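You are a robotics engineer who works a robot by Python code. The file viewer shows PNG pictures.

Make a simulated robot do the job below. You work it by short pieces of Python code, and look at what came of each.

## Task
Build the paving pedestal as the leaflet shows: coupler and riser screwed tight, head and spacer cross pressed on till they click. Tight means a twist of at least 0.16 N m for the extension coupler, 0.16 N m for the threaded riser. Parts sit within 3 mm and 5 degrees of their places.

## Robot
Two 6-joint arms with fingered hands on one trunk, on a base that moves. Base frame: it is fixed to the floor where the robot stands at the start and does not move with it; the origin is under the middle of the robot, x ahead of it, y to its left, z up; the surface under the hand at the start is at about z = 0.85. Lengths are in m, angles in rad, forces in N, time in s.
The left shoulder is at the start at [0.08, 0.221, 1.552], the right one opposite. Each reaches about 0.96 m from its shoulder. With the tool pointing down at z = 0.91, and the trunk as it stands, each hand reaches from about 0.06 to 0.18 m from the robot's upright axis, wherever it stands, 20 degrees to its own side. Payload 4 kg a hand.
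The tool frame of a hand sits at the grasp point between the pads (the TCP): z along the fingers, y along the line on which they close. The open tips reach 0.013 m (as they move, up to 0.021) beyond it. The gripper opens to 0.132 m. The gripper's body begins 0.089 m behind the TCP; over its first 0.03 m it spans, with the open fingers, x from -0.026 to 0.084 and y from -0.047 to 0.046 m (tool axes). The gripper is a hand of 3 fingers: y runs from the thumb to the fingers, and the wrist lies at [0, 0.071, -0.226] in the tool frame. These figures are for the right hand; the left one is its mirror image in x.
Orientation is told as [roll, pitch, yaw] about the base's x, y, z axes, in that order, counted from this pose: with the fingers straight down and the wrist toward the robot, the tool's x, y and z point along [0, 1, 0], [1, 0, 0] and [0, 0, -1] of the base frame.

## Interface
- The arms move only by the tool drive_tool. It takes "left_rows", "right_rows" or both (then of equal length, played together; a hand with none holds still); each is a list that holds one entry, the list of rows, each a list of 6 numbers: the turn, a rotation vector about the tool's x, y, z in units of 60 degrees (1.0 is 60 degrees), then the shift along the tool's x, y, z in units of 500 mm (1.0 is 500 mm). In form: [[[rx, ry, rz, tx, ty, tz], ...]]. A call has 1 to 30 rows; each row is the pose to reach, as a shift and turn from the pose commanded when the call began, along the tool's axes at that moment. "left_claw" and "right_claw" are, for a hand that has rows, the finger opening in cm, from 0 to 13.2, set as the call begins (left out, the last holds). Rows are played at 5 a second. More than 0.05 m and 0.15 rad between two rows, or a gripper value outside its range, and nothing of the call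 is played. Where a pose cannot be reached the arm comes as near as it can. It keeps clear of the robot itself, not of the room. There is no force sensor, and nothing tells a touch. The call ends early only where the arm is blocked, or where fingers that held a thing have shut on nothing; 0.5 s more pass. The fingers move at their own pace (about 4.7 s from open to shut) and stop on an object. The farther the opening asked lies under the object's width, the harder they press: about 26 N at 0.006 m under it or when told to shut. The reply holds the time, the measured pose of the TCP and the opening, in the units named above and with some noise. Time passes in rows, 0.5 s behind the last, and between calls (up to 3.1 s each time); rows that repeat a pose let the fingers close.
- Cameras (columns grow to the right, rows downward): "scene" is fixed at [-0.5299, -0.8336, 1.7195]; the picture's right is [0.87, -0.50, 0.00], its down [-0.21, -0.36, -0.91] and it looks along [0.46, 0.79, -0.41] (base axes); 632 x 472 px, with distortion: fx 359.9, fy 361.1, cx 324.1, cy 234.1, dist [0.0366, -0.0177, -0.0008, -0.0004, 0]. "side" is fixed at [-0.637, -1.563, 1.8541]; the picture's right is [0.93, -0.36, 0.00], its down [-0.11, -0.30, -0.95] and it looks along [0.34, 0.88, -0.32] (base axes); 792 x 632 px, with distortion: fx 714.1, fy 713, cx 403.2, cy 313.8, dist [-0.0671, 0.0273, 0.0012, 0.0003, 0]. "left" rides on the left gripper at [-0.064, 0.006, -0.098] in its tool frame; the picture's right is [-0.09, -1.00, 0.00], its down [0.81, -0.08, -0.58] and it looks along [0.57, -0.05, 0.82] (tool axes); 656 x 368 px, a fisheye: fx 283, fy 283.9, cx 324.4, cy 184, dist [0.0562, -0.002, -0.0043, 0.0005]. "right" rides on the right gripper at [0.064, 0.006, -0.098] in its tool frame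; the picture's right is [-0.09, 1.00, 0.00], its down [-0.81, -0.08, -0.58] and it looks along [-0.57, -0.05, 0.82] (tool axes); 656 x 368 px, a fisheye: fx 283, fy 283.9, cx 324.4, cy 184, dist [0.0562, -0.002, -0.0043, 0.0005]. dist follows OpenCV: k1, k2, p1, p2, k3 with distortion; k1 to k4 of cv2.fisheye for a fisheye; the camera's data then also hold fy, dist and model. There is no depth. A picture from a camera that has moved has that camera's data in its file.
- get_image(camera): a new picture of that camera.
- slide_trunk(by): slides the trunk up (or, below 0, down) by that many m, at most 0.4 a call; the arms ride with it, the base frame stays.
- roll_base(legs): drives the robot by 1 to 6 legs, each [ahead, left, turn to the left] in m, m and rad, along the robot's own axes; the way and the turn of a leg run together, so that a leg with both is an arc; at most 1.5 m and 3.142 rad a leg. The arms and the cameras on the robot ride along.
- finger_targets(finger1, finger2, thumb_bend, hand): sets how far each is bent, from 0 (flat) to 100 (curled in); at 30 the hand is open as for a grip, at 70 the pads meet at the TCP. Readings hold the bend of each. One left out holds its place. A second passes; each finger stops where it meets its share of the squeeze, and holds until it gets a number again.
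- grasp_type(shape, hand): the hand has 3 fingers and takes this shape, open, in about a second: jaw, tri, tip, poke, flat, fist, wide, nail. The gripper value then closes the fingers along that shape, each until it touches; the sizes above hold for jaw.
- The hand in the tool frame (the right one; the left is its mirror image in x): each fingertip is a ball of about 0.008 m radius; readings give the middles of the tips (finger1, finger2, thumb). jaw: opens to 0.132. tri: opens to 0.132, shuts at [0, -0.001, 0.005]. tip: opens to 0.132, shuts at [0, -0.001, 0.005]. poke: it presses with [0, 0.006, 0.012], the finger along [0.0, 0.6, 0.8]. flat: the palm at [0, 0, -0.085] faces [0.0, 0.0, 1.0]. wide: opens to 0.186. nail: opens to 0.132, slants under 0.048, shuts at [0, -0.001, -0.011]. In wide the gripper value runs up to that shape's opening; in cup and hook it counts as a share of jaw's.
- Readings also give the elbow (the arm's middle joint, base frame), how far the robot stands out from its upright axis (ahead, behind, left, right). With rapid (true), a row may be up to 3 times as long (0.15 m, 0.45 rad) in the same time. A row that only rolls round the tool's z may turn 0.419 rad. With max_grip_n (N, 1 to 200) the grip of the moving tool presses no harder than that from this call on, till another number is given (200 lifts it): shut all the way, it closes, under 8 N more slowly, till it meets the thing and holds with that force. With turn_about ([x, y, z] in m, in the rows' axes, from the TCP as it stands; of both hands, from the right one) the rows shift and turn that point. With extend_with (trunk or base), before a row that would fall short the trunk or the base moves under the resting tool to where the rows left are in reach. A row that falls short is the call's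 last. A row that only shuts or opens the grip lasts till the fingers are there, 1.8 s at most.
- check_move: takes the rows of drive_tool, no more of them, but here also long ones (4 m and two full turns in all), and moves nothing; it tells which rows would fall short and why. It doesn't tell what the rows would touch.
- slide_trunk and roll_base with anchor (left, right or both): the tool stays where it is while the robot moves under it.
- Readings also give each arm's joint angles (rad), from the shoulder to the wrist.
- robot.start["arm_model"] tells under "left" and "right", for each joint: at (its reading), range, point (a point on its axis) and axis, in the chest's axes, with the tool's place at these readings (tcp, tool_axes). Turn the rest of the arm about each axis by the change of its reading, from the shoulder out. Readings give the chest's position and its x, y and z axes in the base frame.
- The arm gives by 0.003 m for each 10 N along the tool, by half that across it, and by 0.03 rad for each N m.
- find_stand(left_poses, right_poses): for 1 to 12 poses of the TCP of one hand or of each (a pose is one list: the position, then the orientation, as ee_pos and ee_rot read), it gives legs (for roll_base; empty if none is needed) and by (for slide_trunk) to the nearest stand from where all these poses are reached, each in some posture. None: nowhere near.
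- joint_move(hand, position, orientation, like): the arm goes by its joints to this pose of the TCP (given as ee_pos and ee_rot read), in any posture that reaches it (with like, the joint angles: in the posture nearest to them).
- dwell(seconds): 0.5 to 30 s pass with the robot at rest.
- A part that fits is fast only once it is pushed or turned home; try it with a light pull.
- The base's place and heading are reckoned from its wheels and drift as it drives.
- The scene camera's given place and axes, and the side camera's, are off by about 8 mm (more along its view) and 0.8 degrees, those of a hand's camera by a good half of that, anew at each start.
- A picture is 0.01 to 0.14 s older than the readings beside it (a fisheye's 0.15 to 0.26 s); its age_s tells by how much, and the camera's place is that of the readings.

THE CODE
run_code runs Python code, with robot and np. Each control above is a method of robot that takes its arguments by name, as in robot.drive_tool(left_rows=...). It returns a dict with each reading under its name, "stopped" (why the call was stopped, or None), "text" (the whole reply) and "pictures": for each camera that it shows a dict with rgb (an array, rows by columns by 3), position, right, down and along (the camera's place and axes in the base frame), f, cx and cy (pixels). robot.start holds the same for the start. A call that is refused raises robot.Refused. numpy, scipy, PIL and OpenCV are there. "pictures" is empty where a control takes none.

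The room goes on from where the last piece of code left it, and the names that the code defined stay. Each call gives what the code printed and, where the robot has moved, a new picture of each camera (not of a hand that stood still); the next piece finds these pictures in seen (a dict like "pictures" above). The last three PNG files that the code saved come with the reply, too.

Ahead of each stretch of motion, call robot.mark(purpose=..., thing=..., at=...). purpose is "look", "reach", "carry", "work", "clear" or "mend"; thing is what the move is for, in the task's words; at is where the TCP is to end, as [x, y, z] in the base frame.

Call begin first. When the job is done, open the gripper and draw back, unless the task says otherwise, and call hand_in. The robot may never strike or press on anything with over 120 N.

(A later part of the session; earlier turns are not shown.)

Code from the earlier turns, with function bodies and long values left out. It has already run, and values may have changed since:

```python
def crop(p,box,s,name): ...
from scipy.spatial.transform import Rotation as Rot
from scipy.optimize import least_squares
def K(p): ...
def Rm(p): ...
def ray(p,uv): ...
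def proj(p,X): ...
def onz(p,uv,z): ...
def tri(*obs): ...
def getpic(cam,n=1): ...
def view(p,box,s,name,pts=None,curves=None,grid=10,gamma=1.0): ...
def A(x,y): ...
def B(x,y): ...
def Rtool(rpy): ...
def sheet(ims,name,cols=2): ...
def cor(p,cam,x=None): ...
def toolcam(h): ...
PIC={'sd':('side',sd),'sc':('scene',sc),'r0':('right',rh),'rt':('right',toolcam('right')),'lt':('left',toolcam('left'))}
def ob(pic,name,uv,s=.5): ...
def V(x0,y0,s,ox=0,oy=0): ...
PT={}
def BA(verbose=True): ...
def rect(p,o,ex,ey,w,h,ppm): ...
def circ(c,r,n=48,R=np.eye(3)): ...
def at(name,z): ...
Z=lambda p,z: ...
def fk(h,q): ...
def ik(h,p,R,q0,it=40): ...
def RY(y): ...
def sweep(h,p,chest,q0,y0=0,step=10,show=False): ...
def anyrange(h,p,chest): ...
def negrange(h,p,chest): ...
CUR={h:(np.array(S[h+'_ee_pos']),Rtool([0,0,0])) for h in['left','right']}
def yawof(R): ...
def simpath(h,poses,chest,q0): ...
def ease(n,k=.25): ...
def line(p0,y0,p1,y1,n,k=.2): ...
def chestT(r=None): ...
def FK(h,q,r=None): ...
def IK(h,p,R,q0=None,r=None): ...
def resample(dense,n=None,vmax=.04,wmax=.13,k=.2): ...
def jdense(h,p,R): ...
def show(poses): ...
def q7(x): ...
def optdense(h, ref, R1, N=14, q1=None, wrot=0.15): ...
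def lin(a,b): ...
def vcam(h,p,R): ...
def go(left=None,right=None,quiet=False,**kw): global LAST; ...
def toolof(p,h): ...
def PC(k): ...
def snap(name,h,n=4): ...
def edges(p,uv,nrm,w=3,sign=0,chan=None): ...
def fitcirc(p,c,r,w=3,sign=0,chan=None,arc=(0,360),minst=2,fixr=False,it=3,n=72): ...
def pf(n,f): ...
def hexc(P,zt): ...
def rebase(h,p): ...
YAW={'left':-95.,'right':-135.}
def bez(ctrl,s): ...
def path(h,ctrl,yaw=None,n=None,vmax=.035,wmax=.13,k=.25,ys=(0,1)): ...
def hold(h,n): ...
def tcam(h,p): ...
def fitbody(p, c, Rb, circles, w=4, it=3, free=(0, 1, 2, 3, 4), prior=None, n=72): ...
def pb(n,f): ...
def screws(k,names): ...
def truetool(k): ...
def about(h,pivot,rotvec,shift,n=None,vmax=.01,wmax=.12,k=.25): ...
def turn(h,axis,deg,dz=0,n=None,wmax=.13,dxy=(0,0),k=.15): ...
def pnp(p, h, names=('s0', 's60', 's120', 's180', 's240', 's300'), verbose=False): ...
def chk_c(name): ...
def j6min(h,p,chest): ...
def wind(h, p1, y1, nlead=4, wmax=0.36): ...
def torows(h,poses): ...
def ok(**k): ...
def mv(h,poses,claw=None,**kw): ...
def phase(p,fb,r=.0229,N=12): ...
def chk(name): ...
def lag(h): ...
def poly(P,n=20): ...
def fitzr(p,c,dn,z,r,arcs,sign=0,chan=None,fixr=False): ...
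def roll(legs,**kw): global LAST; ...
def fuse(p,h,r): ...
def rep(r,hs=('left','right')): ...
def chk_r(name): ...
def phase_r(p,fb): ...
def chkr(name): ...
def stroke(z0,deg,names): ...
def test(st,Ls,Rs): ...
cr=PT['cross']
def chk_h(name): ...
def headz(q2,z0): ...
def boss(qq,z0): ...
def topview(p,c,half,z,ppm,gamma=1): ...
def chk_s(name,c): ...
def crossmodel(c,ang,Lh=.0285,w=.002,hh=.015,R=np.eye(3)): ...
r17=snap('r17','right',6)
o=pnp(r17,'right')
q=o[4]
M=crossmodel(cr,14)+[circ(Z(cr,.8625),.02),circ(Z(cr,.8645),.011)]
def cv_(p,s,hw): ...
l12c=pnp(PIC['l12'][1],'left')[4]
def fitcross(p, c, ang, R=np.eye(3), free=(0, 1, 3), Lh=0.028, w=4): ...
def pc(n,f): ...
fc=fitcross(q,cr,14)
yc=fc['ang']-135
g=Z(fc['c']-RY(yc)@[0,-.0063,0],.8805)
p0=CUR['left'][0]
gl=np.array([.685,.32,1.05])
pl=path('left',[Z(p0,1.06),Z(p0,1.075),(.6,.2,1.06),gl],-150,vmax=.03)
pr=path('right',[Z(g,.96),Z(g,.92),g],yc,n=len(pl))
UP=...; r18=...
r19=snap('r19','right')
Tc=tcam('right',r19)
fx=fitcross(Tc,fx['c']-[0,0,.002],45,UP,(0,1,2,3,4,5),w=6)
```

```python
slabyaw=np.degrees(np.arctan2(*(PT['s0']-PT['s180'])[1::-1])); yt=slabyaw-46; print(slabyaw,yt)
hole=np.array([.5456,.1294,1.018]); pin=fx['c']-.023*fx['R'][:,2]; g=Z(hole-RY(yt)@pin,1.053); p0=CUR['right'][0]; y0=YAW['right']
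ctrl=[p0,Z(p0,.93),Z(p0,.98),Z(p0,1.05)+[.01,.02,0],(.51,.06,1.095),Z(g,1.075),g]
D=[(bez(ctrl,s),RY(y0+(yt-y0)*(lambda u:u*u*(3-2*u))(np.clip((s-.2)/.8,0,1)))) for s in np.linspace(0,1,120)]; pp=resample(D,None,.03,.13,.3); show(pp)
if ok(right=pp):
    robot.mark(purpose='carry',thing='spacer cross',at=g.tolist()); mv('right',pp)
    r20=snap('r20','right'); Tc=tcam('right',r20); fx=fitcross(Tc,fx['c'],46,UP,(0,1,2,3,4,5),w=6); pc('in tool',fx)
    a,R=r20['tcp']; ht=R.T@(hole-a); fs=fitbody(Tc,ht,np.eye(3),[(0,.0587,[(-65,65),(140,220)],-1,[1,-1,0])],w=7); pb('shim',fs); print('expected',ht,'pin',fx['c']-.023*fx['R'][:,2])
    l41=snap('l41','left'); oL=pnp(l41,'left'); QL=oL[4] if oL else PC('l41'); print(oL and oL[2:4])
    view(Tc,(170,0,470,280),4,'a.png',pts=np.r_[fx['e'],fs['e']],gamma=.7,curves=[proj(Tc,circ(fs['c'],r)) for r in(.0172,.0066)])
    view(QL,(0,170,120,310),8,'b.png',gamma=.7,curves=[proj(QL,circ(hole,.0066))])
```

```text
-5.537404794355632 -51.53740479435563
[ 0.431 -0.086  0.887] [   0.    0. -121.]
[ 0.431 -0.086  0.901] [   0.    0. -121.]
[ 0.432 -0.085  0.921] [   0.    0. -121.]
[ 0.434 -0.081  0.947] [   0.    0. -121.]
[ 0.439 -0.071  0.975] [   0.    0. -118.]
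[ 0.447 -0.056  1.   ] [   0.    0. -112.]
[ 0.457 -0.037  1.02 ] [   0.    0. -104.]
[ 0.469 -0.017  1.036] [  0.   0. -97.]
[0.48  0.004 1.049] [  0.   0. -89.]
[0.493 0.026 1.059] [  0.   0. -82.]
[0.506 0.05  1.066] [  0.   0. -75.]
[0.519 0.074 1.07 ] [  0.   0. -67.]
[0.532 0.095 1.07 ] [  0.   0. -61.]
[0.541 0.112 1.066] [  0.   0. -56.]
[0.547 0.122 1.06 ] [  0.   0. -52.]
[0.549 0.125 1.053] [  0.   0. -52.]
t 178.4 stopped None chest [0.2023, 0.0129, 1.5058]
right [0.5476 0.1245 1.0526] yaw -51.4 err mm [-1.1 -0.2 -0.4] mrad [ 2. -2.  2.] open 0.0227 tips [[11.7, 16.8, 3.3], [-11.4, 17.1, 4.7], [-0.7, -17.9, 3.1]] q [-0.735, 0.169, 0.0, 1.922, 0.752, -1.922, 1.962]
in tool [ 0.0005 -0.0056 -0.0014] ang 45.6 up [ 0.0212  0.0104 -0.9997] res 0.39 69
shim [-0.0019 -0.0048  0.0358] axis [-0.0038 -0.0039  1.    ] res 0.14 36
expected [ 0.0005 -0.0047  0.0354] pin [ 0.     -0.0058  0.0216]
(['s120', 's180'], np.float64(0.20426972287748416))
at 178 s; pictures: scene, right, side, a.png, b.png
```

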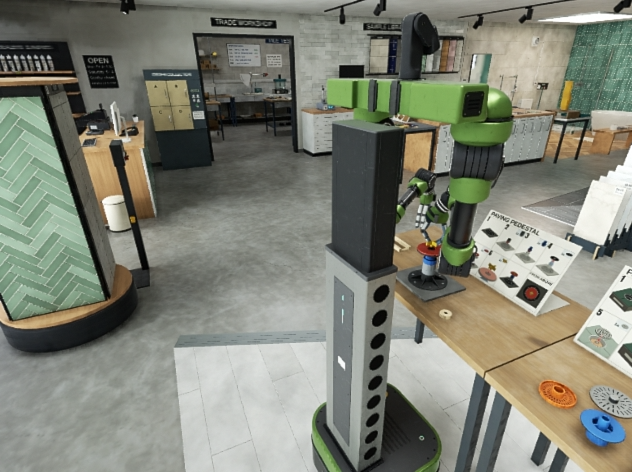

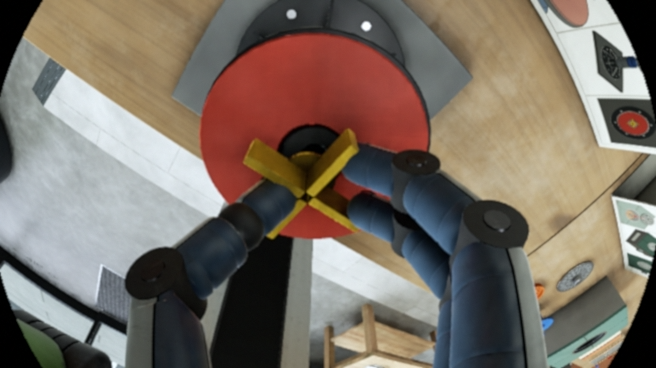

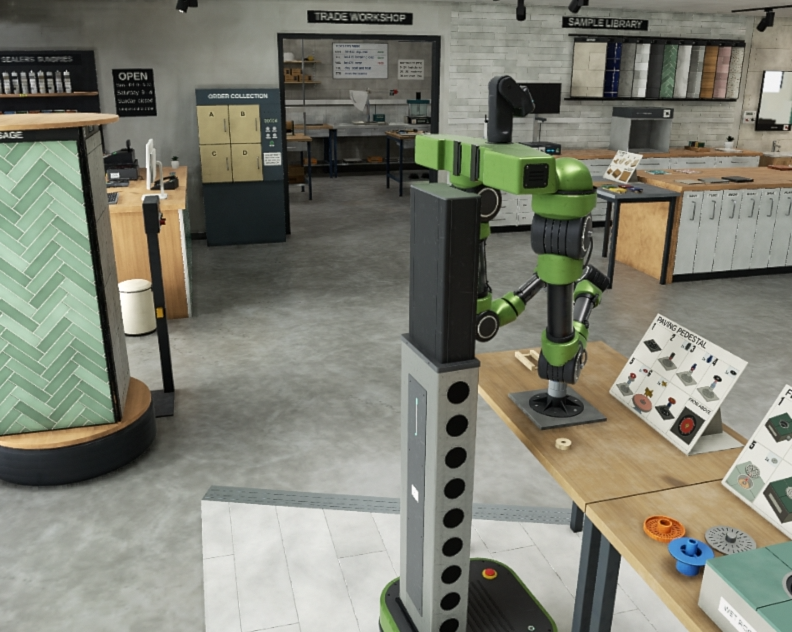

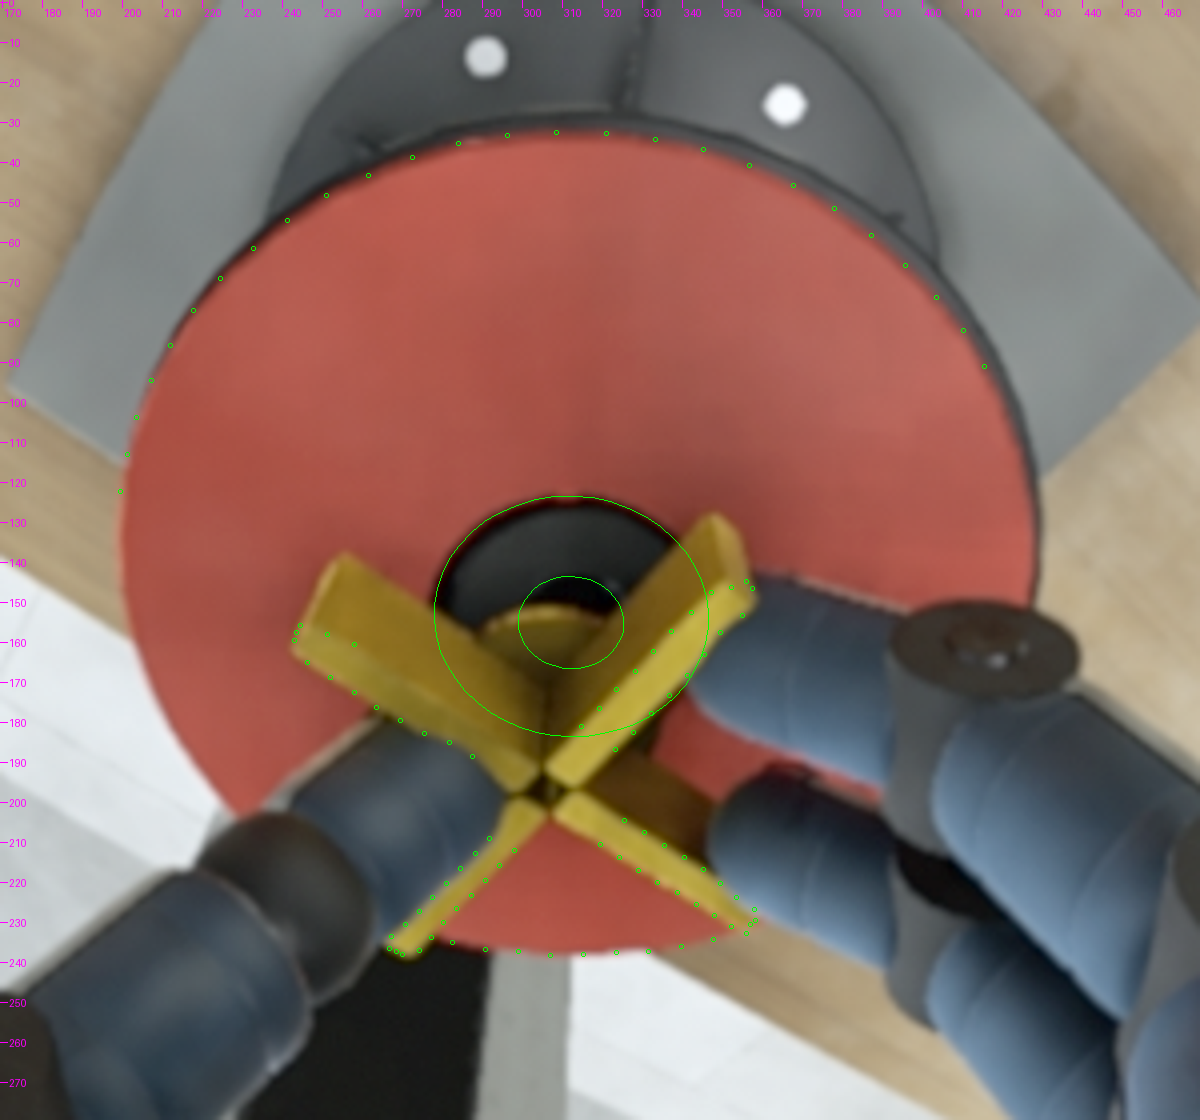

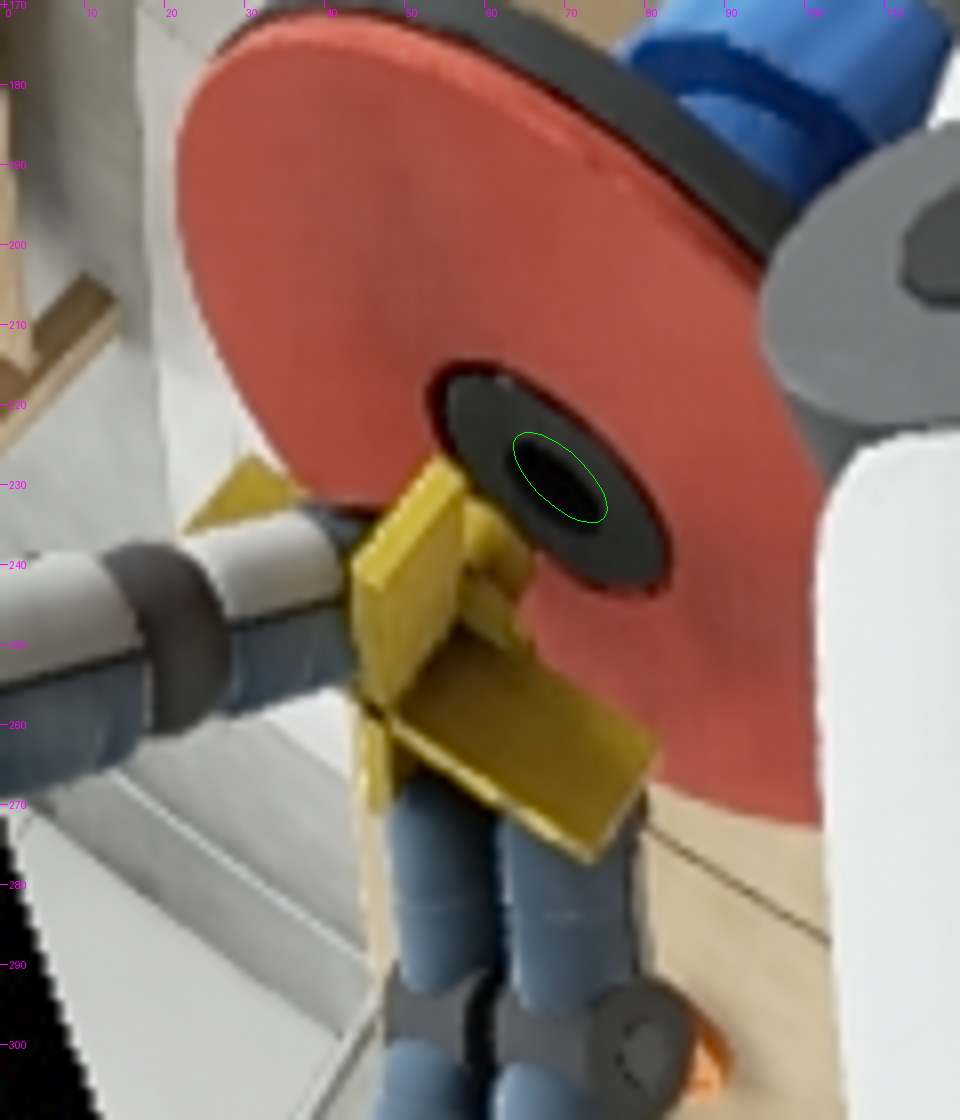

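```python
a_=V(0,170,8); hl=onz(QL,a_(558,480),1.018)[0]; ct=onz(QL,a_(374,711),1.018+.0365)[0]; print('left cam: hole - cross top (tool)',R.T@(hl-ct))
d=CUR['right'][1]@[-.0016,.0010,0]; p0=CUR['right'][0]; g=p0+d+[0,0,-.0105]
mv('right',path('right',[p0+d+[0,0,-.003],g],vmax=.004))
def chk_x(name):
    global fx,fs
    p=snap(name,'right'); Tc=tcam('right',p); fx=fitcross(Tc,fx['c'],fx['ang'],UP,(0,1,2,3,4,5),w=5); pc('cross',fx); a,R=p['tcp']
    fs=fitbody(Tc,R.T@(hole-a)-[.0015,0,0],np.eye(3),[(0,.0587,[(-95,75),(150,205)],-1,[1,-1,0])],w=7); pb('shim',fs); print('pin',fx['c']-.023*fx['R'][:,2],'top above shim %.1f'%((fs['c'][2]-fx['c'][2])*1e3))
    ql=dict(QL); ql['rgb']=getpic('left',4)['rgb']; xv.append(view(ql,(15,190,105,285),7,None,gamma=.7)); sheet(xv[-2:]+[view(Tc,(230,110,390,260),4,None,gamma=.6)],'a.png'); return ql
xv=[view(QL,(15,190,105,285),7,None,gamma=.7)]
ql=chk_x('r21')
```

```text
left cam: hole - cross top (tool) [-0.0035  0.0026  0.0365]
t 179.5 stopped None chest [0.2023, 0.0129, 1.5058]
right [0.548  0.1242 1.0429] yaw -51.4 err mm [-0.1  1.3  0.4] mrad [ 2. -2.  2.] open 0.0227 tips [[11.7, 16.8, 3.3], [-11.4, 17.1, 4.7], [-0.7, -17.9, 3.1]] q [-0.735, 0.154, 0.0, 1.911, 0.745, -1.902, 1.941]
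cross [ 0.0007 -0.0055 -0.0017] ang 45.3 up [ 0.0244  0.0252 -0.9994] res 0.37 70
shim [ 0.0004 -0.006   0.0274] axis [-0.      0.0054  1.    ] res 0.15 44
pin [ 0.0001 -0.0061  0.0213] top above shim 29.1
at 179 s; pictures: scene, right, side, a.png
```

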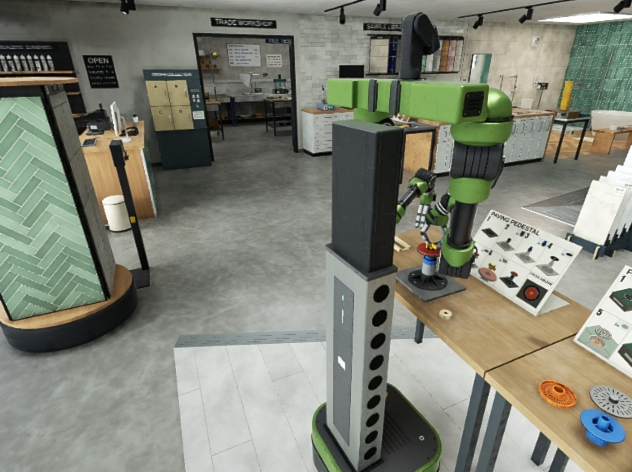

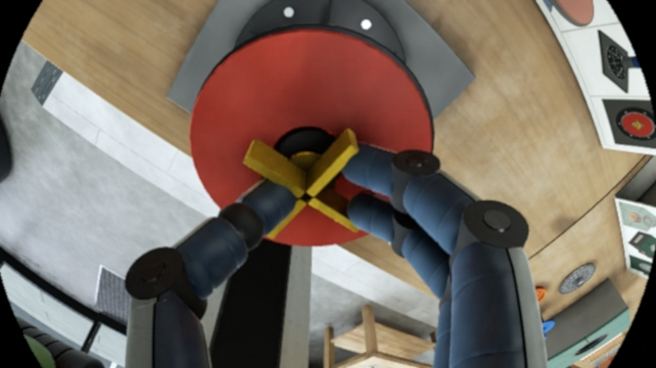

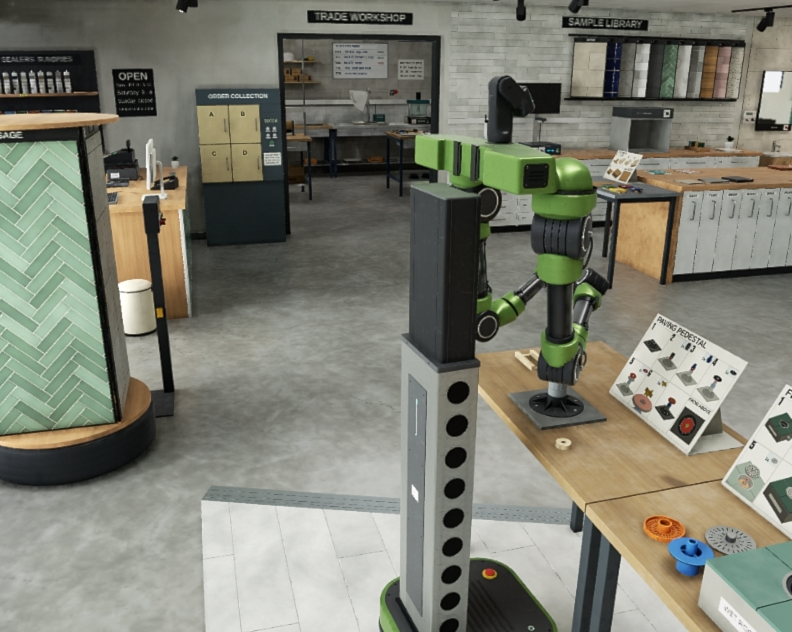

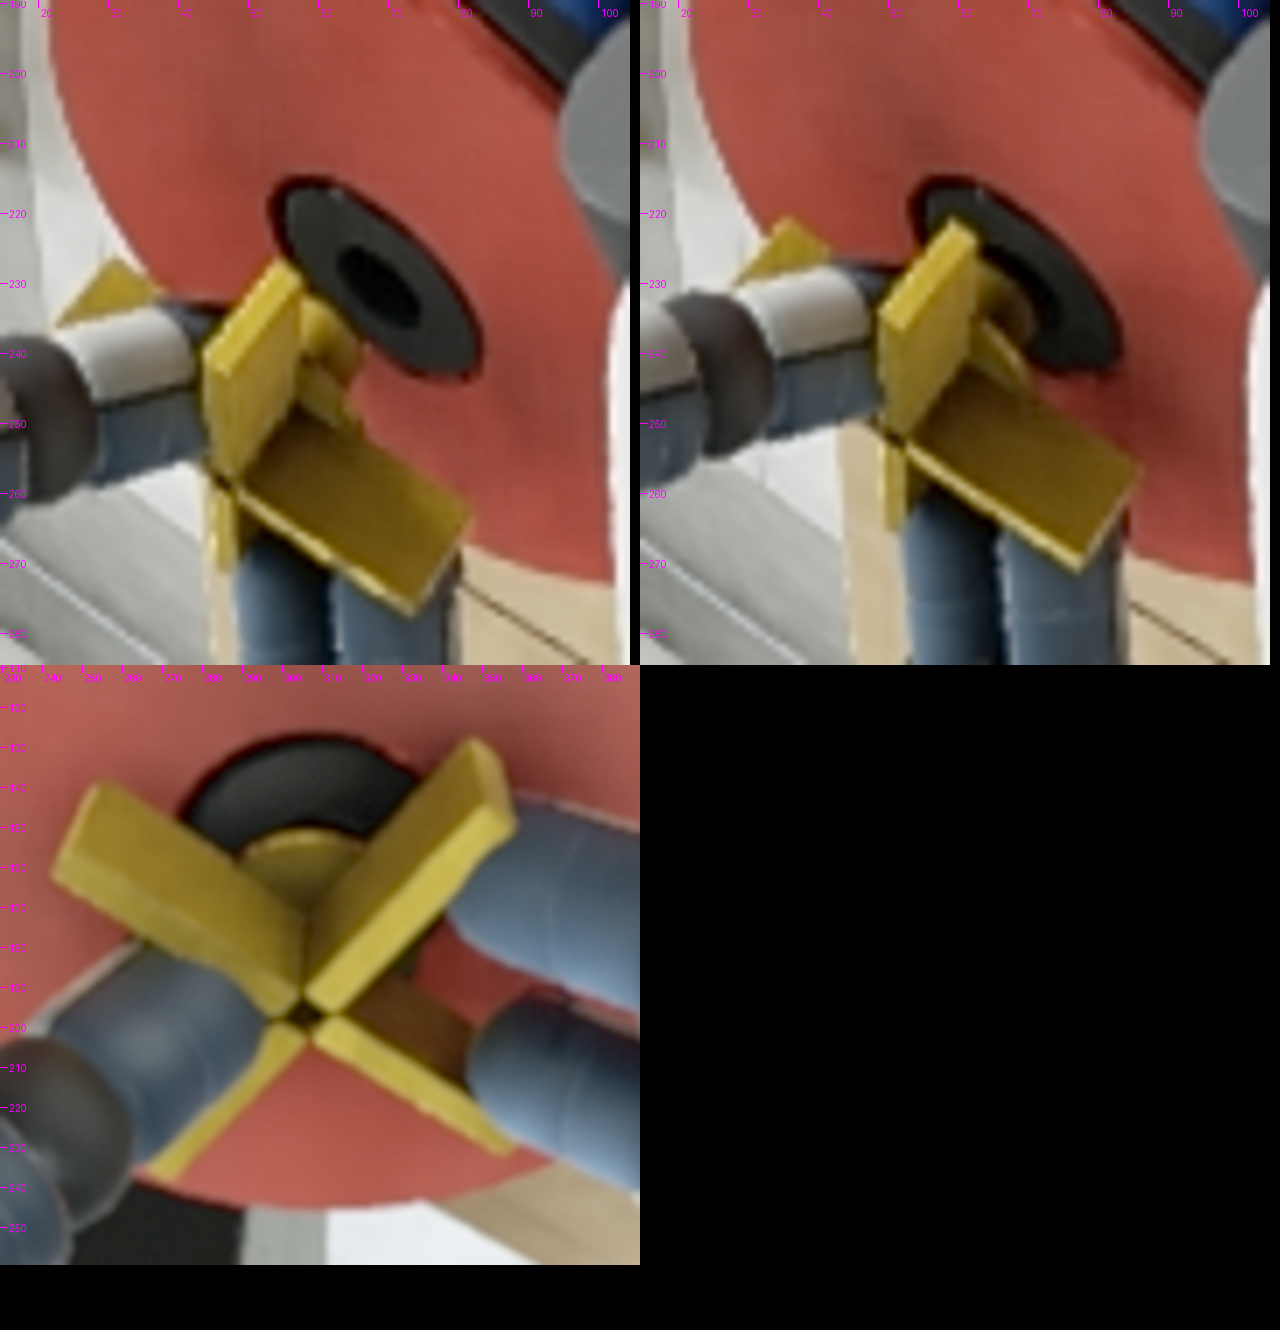

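```python
g=CUR['right'][0]+[0,0,-.009]
robot.mark(purpose='work',thing='spacer cross',at=(g-[0,0,.003]).tolist()); mv('right',path('right',[g],n=4)); ql=chk_x('r22')
```

```text
t 180.7 stopped None chest [0.2027, 0.0132, 1.5058]
right [0.547  0.1248 1.0338] yaw -51.5 err mm [-1.1  1.9  0.3] mrad [ 2. -5.  0.] open 0.0216 tips [[12.2, 16.8, 3.9], [-13.2, 18.0, 4.8], [-0.7, -17.9, 3.1]] q [-0.733, 0.143, 0.0, 1.897, 0.74, -1.883, 1.923]
cross [ 0.0008 -0.0048 -0.0016] ang 45.4 up [-0.0073  0.0213 -0.9997] res 0.41 76
shim [ 0.0002 -0.0062  0.0174] axis [-0.0012  0.0054  1.    ] res 0.11 45
pin [ 0.001  -0.0053  0.0214] top above shim 19.0
at 181 s; pictures: scene, right, side, a.png
```

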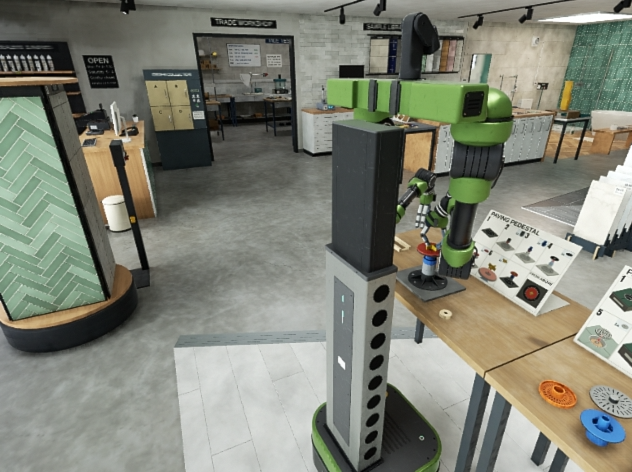

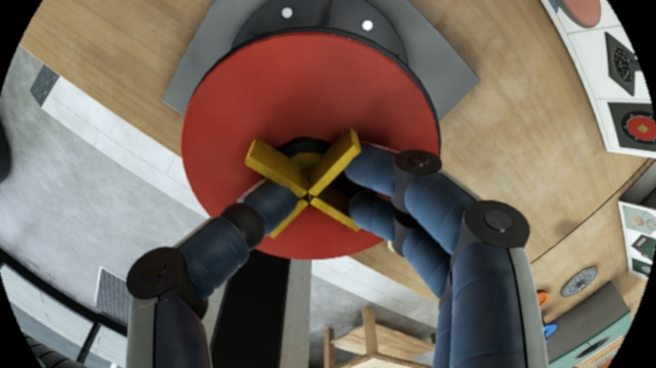

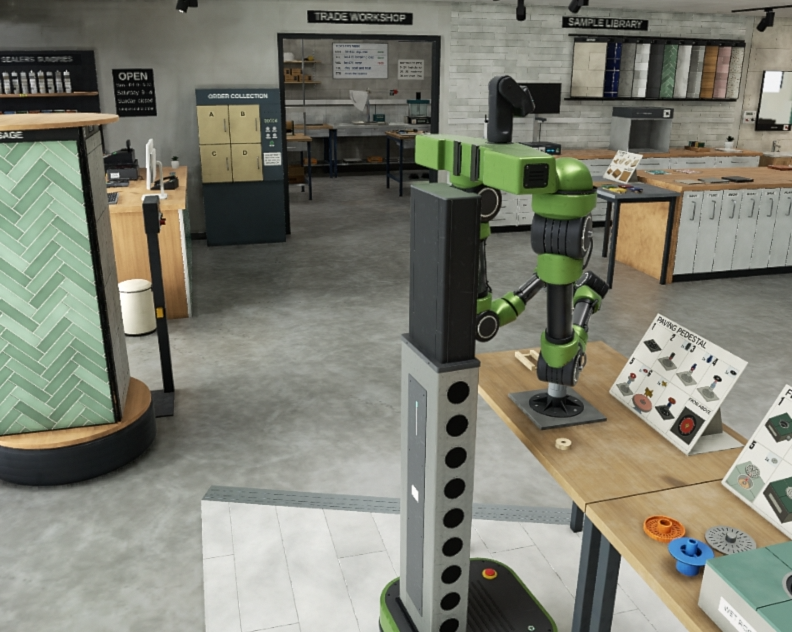

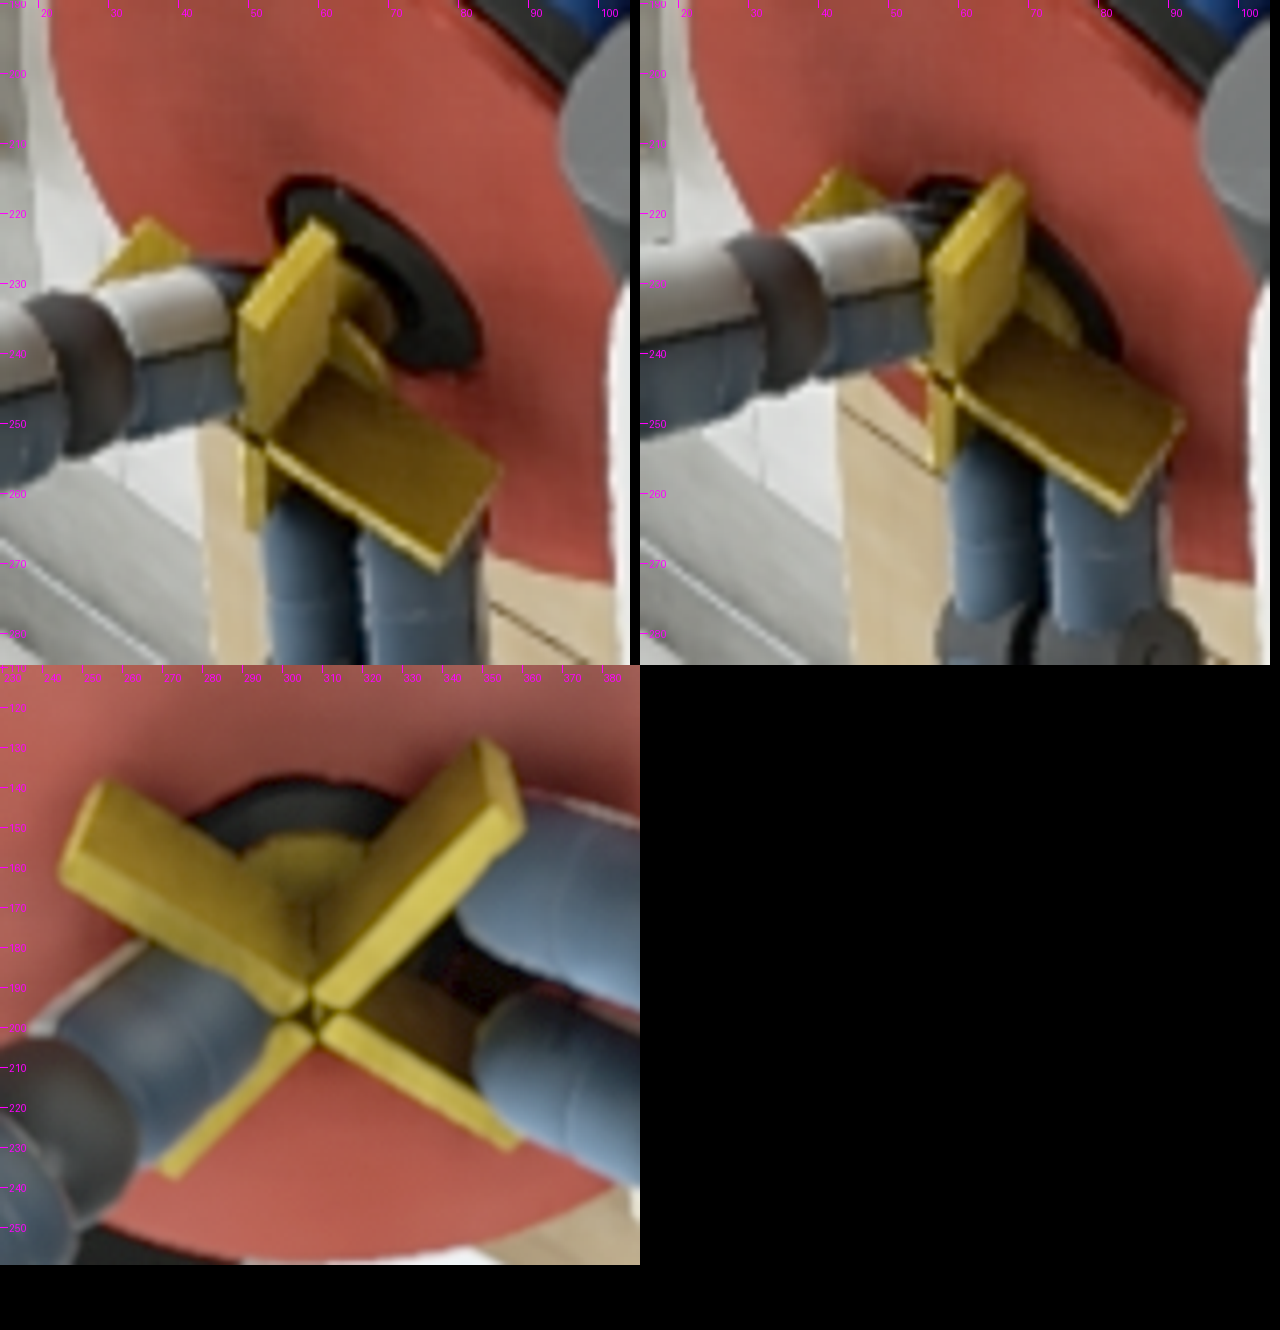

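```python
g=CUR['right'][0]+[0,0,-.009]
mv('right',path('right',[g],n=4)); ql=chk_x('r23')
def cross_h(ql):
    f=fitcross(ql,Z(hl,1.034),slabyaw,np.eye(3),(2,3),w=3); pc('left cam',f); return f
f=cross_h(ql)
```

```text
t 181.8 stopped None chest [0.2013, 0.0119, 1.5065]
right [0.5484 0.1252 1.0314] yaw -51.3 err mm [0.3 2.3 6.9] mrad [ 5. -8.  4.] open 0.0225 tips [[11.8, 15.9, 3.9], [-11.5, 18.6, 4.0], [-0.7, -17.9, 3.1]] q [-0.733, 0.145, 0.0, 1.887, 0.737, -1.874, 1.915]
cross [ 0.0001 -0.0049 -0.0019] ang 45.6 up [ 0.0093 -0.0065 -0.9999] res 0.28 76
shim [-0.0006 -0.0059  0.0152] axis [-0.0051  0.0051  1.    ] res 0.13 45
pin [-0.0002 -0.0047  0.0211] top above shim 17.1
left cam [0.5453 0.1288 1.0339] ang -7.7 up [0. 0. 1.] res 0.49 55
at 182 s; pictures: scene, side, a.png
```

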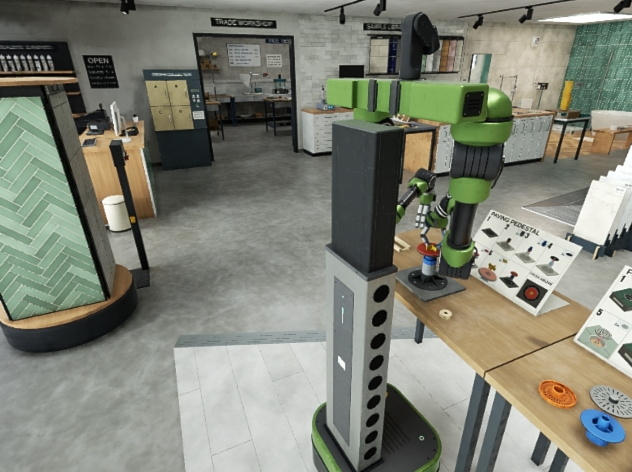

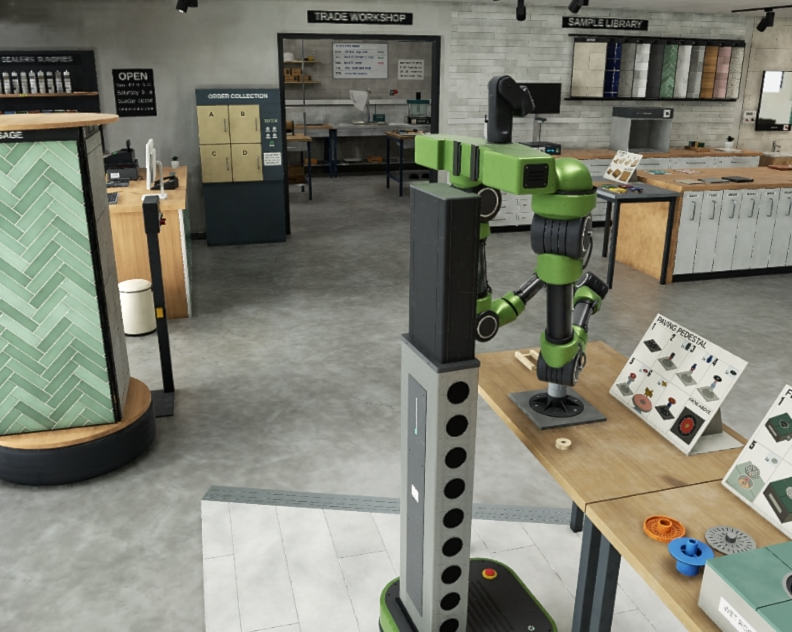

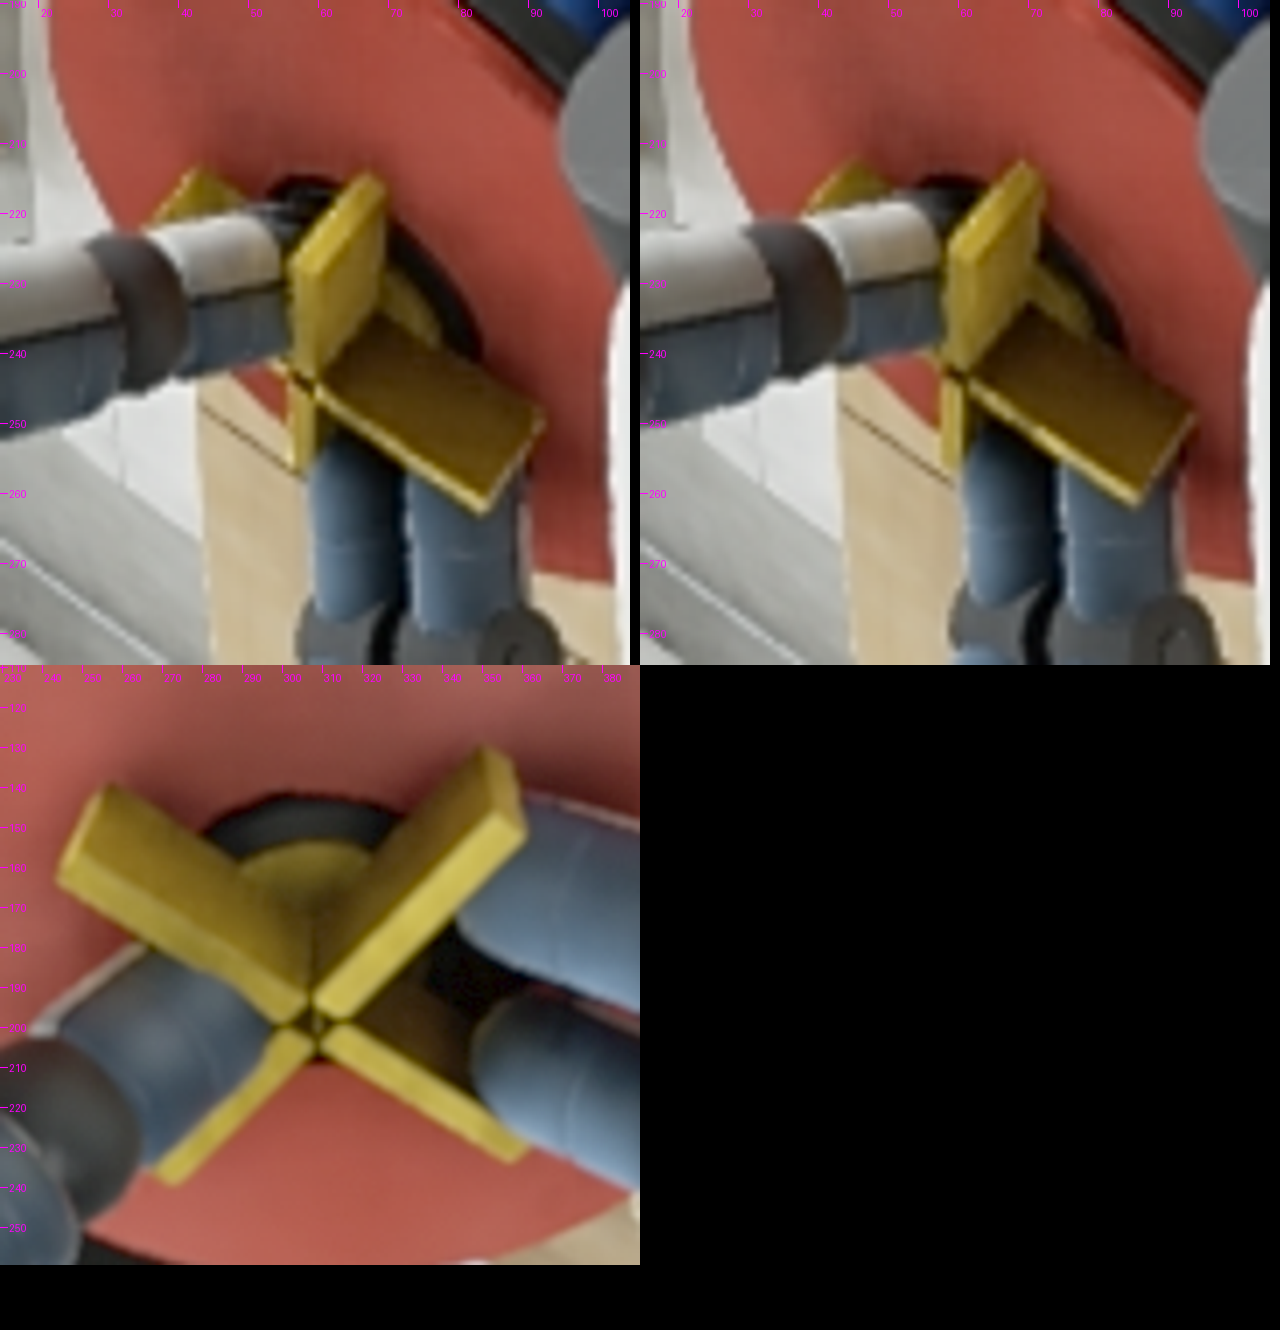

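```python
mv('right',path('right',[CUR['right'][0]+[0,0,-.005]],n=2)); ql=chk_x('r24'); cross_h(ql)
zr=PIC['r24'][1]['tcp'][0][2]
mv('right',path('right',[Z(CUR['right'][0],zr+.0038)],n=4)); ql=chk_x('r25'); f=cross_h(ql)
```

```text
t 182.7 stopped None chest [0.2014, 0.0114, 1.5072]
right [0.5473 0.1263 1.0318] yaw -51.4 err mm [-0.8  3.4 12.3] mrad [ 10. -10.   2.] open 0.0261 tips [[12.7, 17.0, 4.2], [-11.6, 17.8, 2.9], [0.1, -16.7, 2.0]] q [-0.731, 0.143, 0.0, 1.883, 0.738, -1.869, 1.906]
cross [ 0.0012 -0.0044 -0.0045] ang 45.0 up [ 0.0189  0.0141 -0.9997] res 0.28 76
shim [-0.0007 -0.0056  0.0139] axis [-0.01    0.0061  0.9999] res 0.15 45
pin [ 0.0008 -0.0047  0.0185] top above shim 18.5
left cam [0.5453 0.1288 1.0336] ang -7.2 up [0. 0. 1.] res 0.49 55
t 183.8 stopped None chest [0.2042, 0.0132, 1.5053]
right [0.5481 0.1242 1.0329] yaw -51.5 err mm [ 0.   1.3 -2.5] mrad [ 1. -1.  0.] open 0.0239 tips [[12.7, 17.0, 4.2], [-11.7, 17.5, 4.0], [0.5, -17.6, 2.5]] q [-0.735, 0.145, 0.0, 1.892, 0.738, -1.883, 1.923]
cross [ 0.0006 -0.005  -0.0021] ang 45.4 up [ 0.0147  0.0056 -0.9999] res 0.33 76
shim [-0.0005 -0.0061  0.0156] axis [-0.003   0.0019  1.    ] res 0.15 45
pin [ 0.0002 -0.0052  0.0209] top above shim 17.7
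left cam [0.5453 0.1288 1.0348] ang -6.8 up [0. 0. 1.] res 0.26 55
at 184 s; pictures: scene, side, a.png
```

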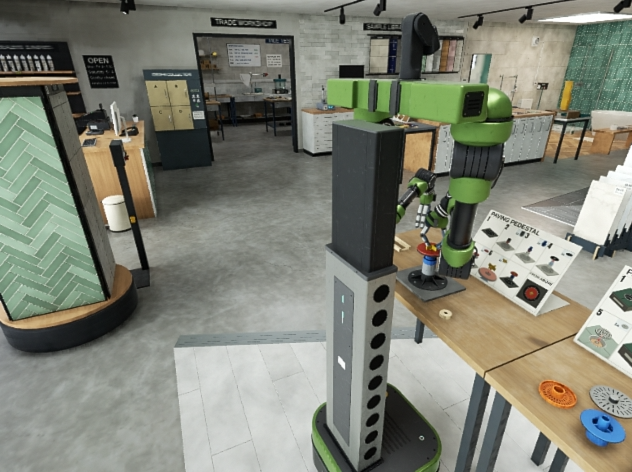

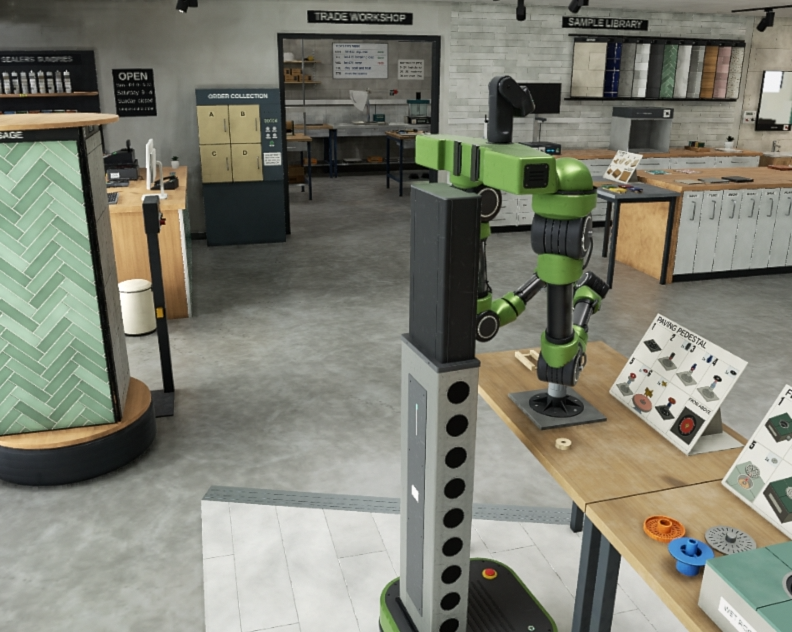

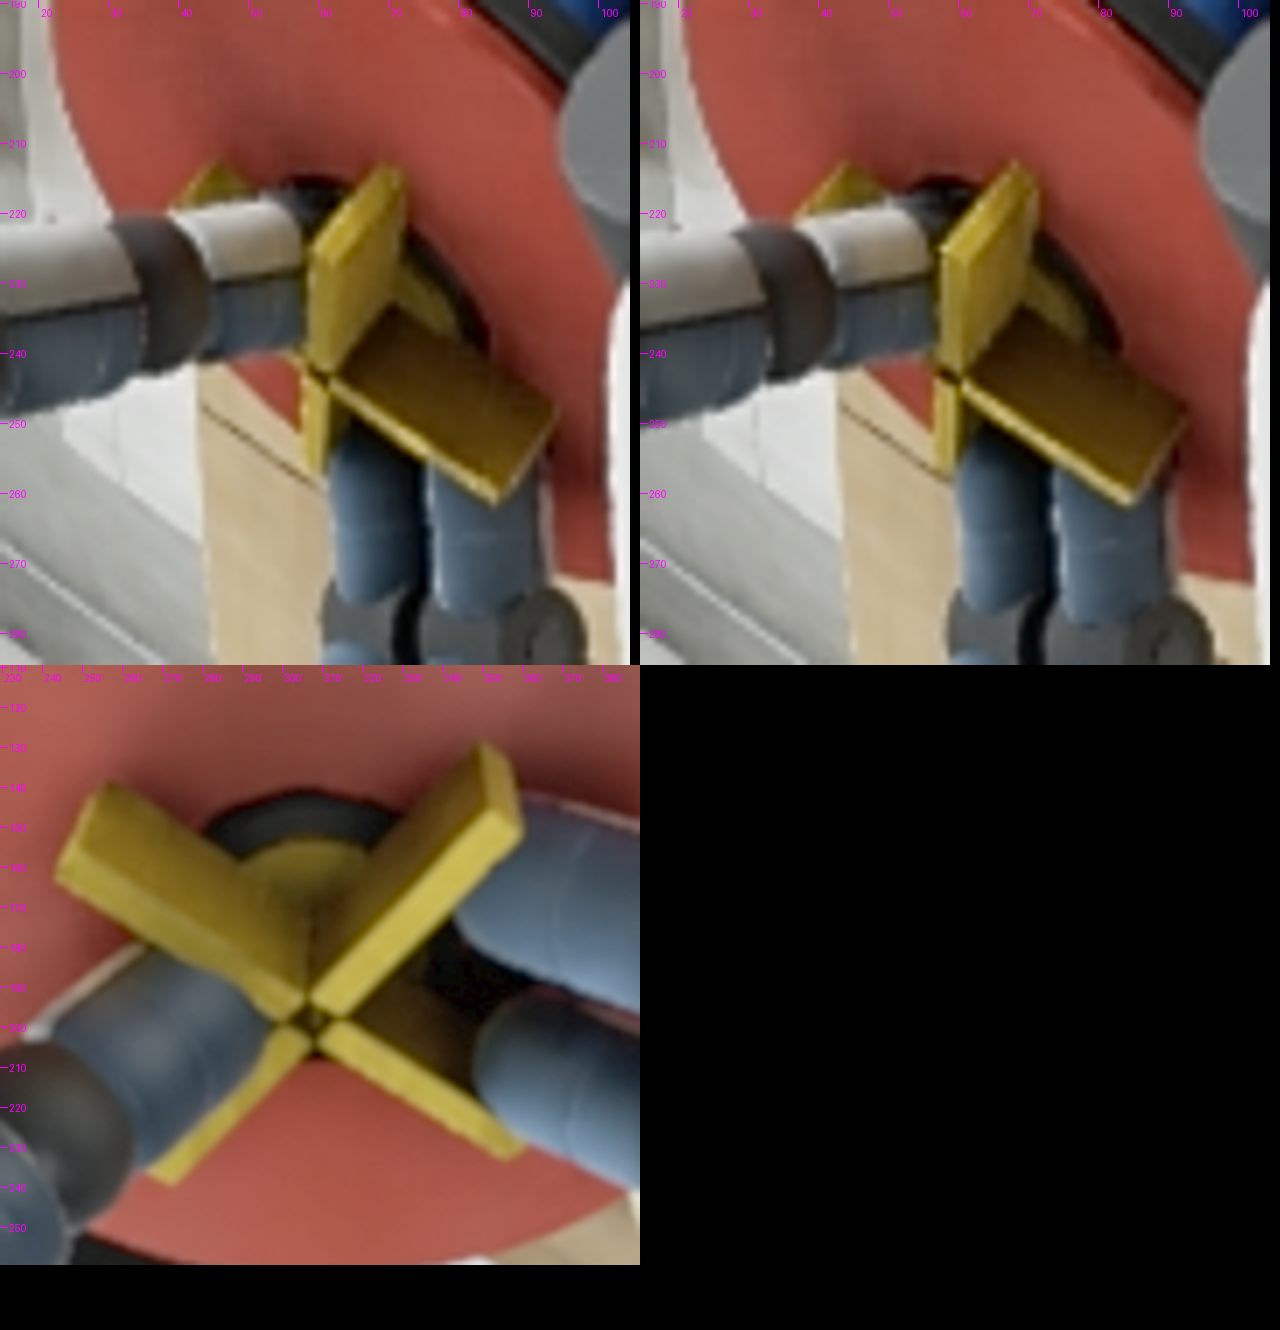

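```python
robot.mark(purpose='clear',thing='spacer cross',at=[.52,-.06,1.09])
mv('right',[(CUR['right'][0]-[0,0,.002],CUR['right'][1])]*4,claw=5.5); ql=chk_x('r26'); f=cross_h(ql)
fsl=fitcirc(ql,Z(hl,1.018),.058,sign=-1,chan=[1,-1,0],arc=[(130,200),(-70,-30)]); fsl0=fitcirc(QL,Z(hl,1.018),.058,sign=-1,chan=[1,-1,0],arc=[(130,200),(-70,-30)]); pf('shim now',fsl); pf('shim before',fsl0)
Tc=tcam('right',PIC['r26'][1]); T0=tcam('right',r18); f0=fitcross(T0,[0,-.0057,.001],45,UP,(0,1,2,3))
sheet([view(p,(230,110,390,260),4,None,gamma=.6,curves=[proj(p,circ(c+[0,0,z],r)) for z,r in((.014,.012),)]) for p,c in((Tc,fx['c']),(T0,f0['c']))],'b.png')
print('stand top below cross top',fitzr(T0,f0['c'],np.array([0,0,1.]),.016,.022,(-40,100),-1,None))
```

```text
t 185.2 stopped None chest [0.2042, 0.0117, 1.5059]
right [0.5475 0.1225 1.0341] yaw -51.4 err mm [-0.6 -0.4  0.7] mrad [ 1. -1.  2.] open 0.0546 tips [[11.6, 34.9, 5.3], [-12.5, 36.3, 6.6], [-0.1, -36.9, 4.4]] q [-0.733, 0.143, 0.0, 1.894, 0.74, -1.883, 1.922]
cross [ 0.0025 -0.0057 -0.0016] ang 45.4 up [-0.0001 -0.01   -0.9999] res 0.12 76
shim [ 0.0011 -0.0067  0.0163] axis [-0.0011  0.0048  1.    ] res 0.15 45
pin [ 0.0025 -0.0055  0.0214] top above shim 17.9
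left cam [0.5453 0.1288 1.0341] ang -6.6 up [0. 0. 1.] res 0.24 70
shim now [0.5468 0.13   1.018 ] r 0.0596 res 0.16 16
shim before [0.5459 0.1295 1.018 ] r 0.0590 res 0.15 19
stand top below cross top (np.float64(0.0156), np.float64(0.0222), np.float64(0.05))
at 185 s; pictures: scene, right, side, a.png, b.png
```

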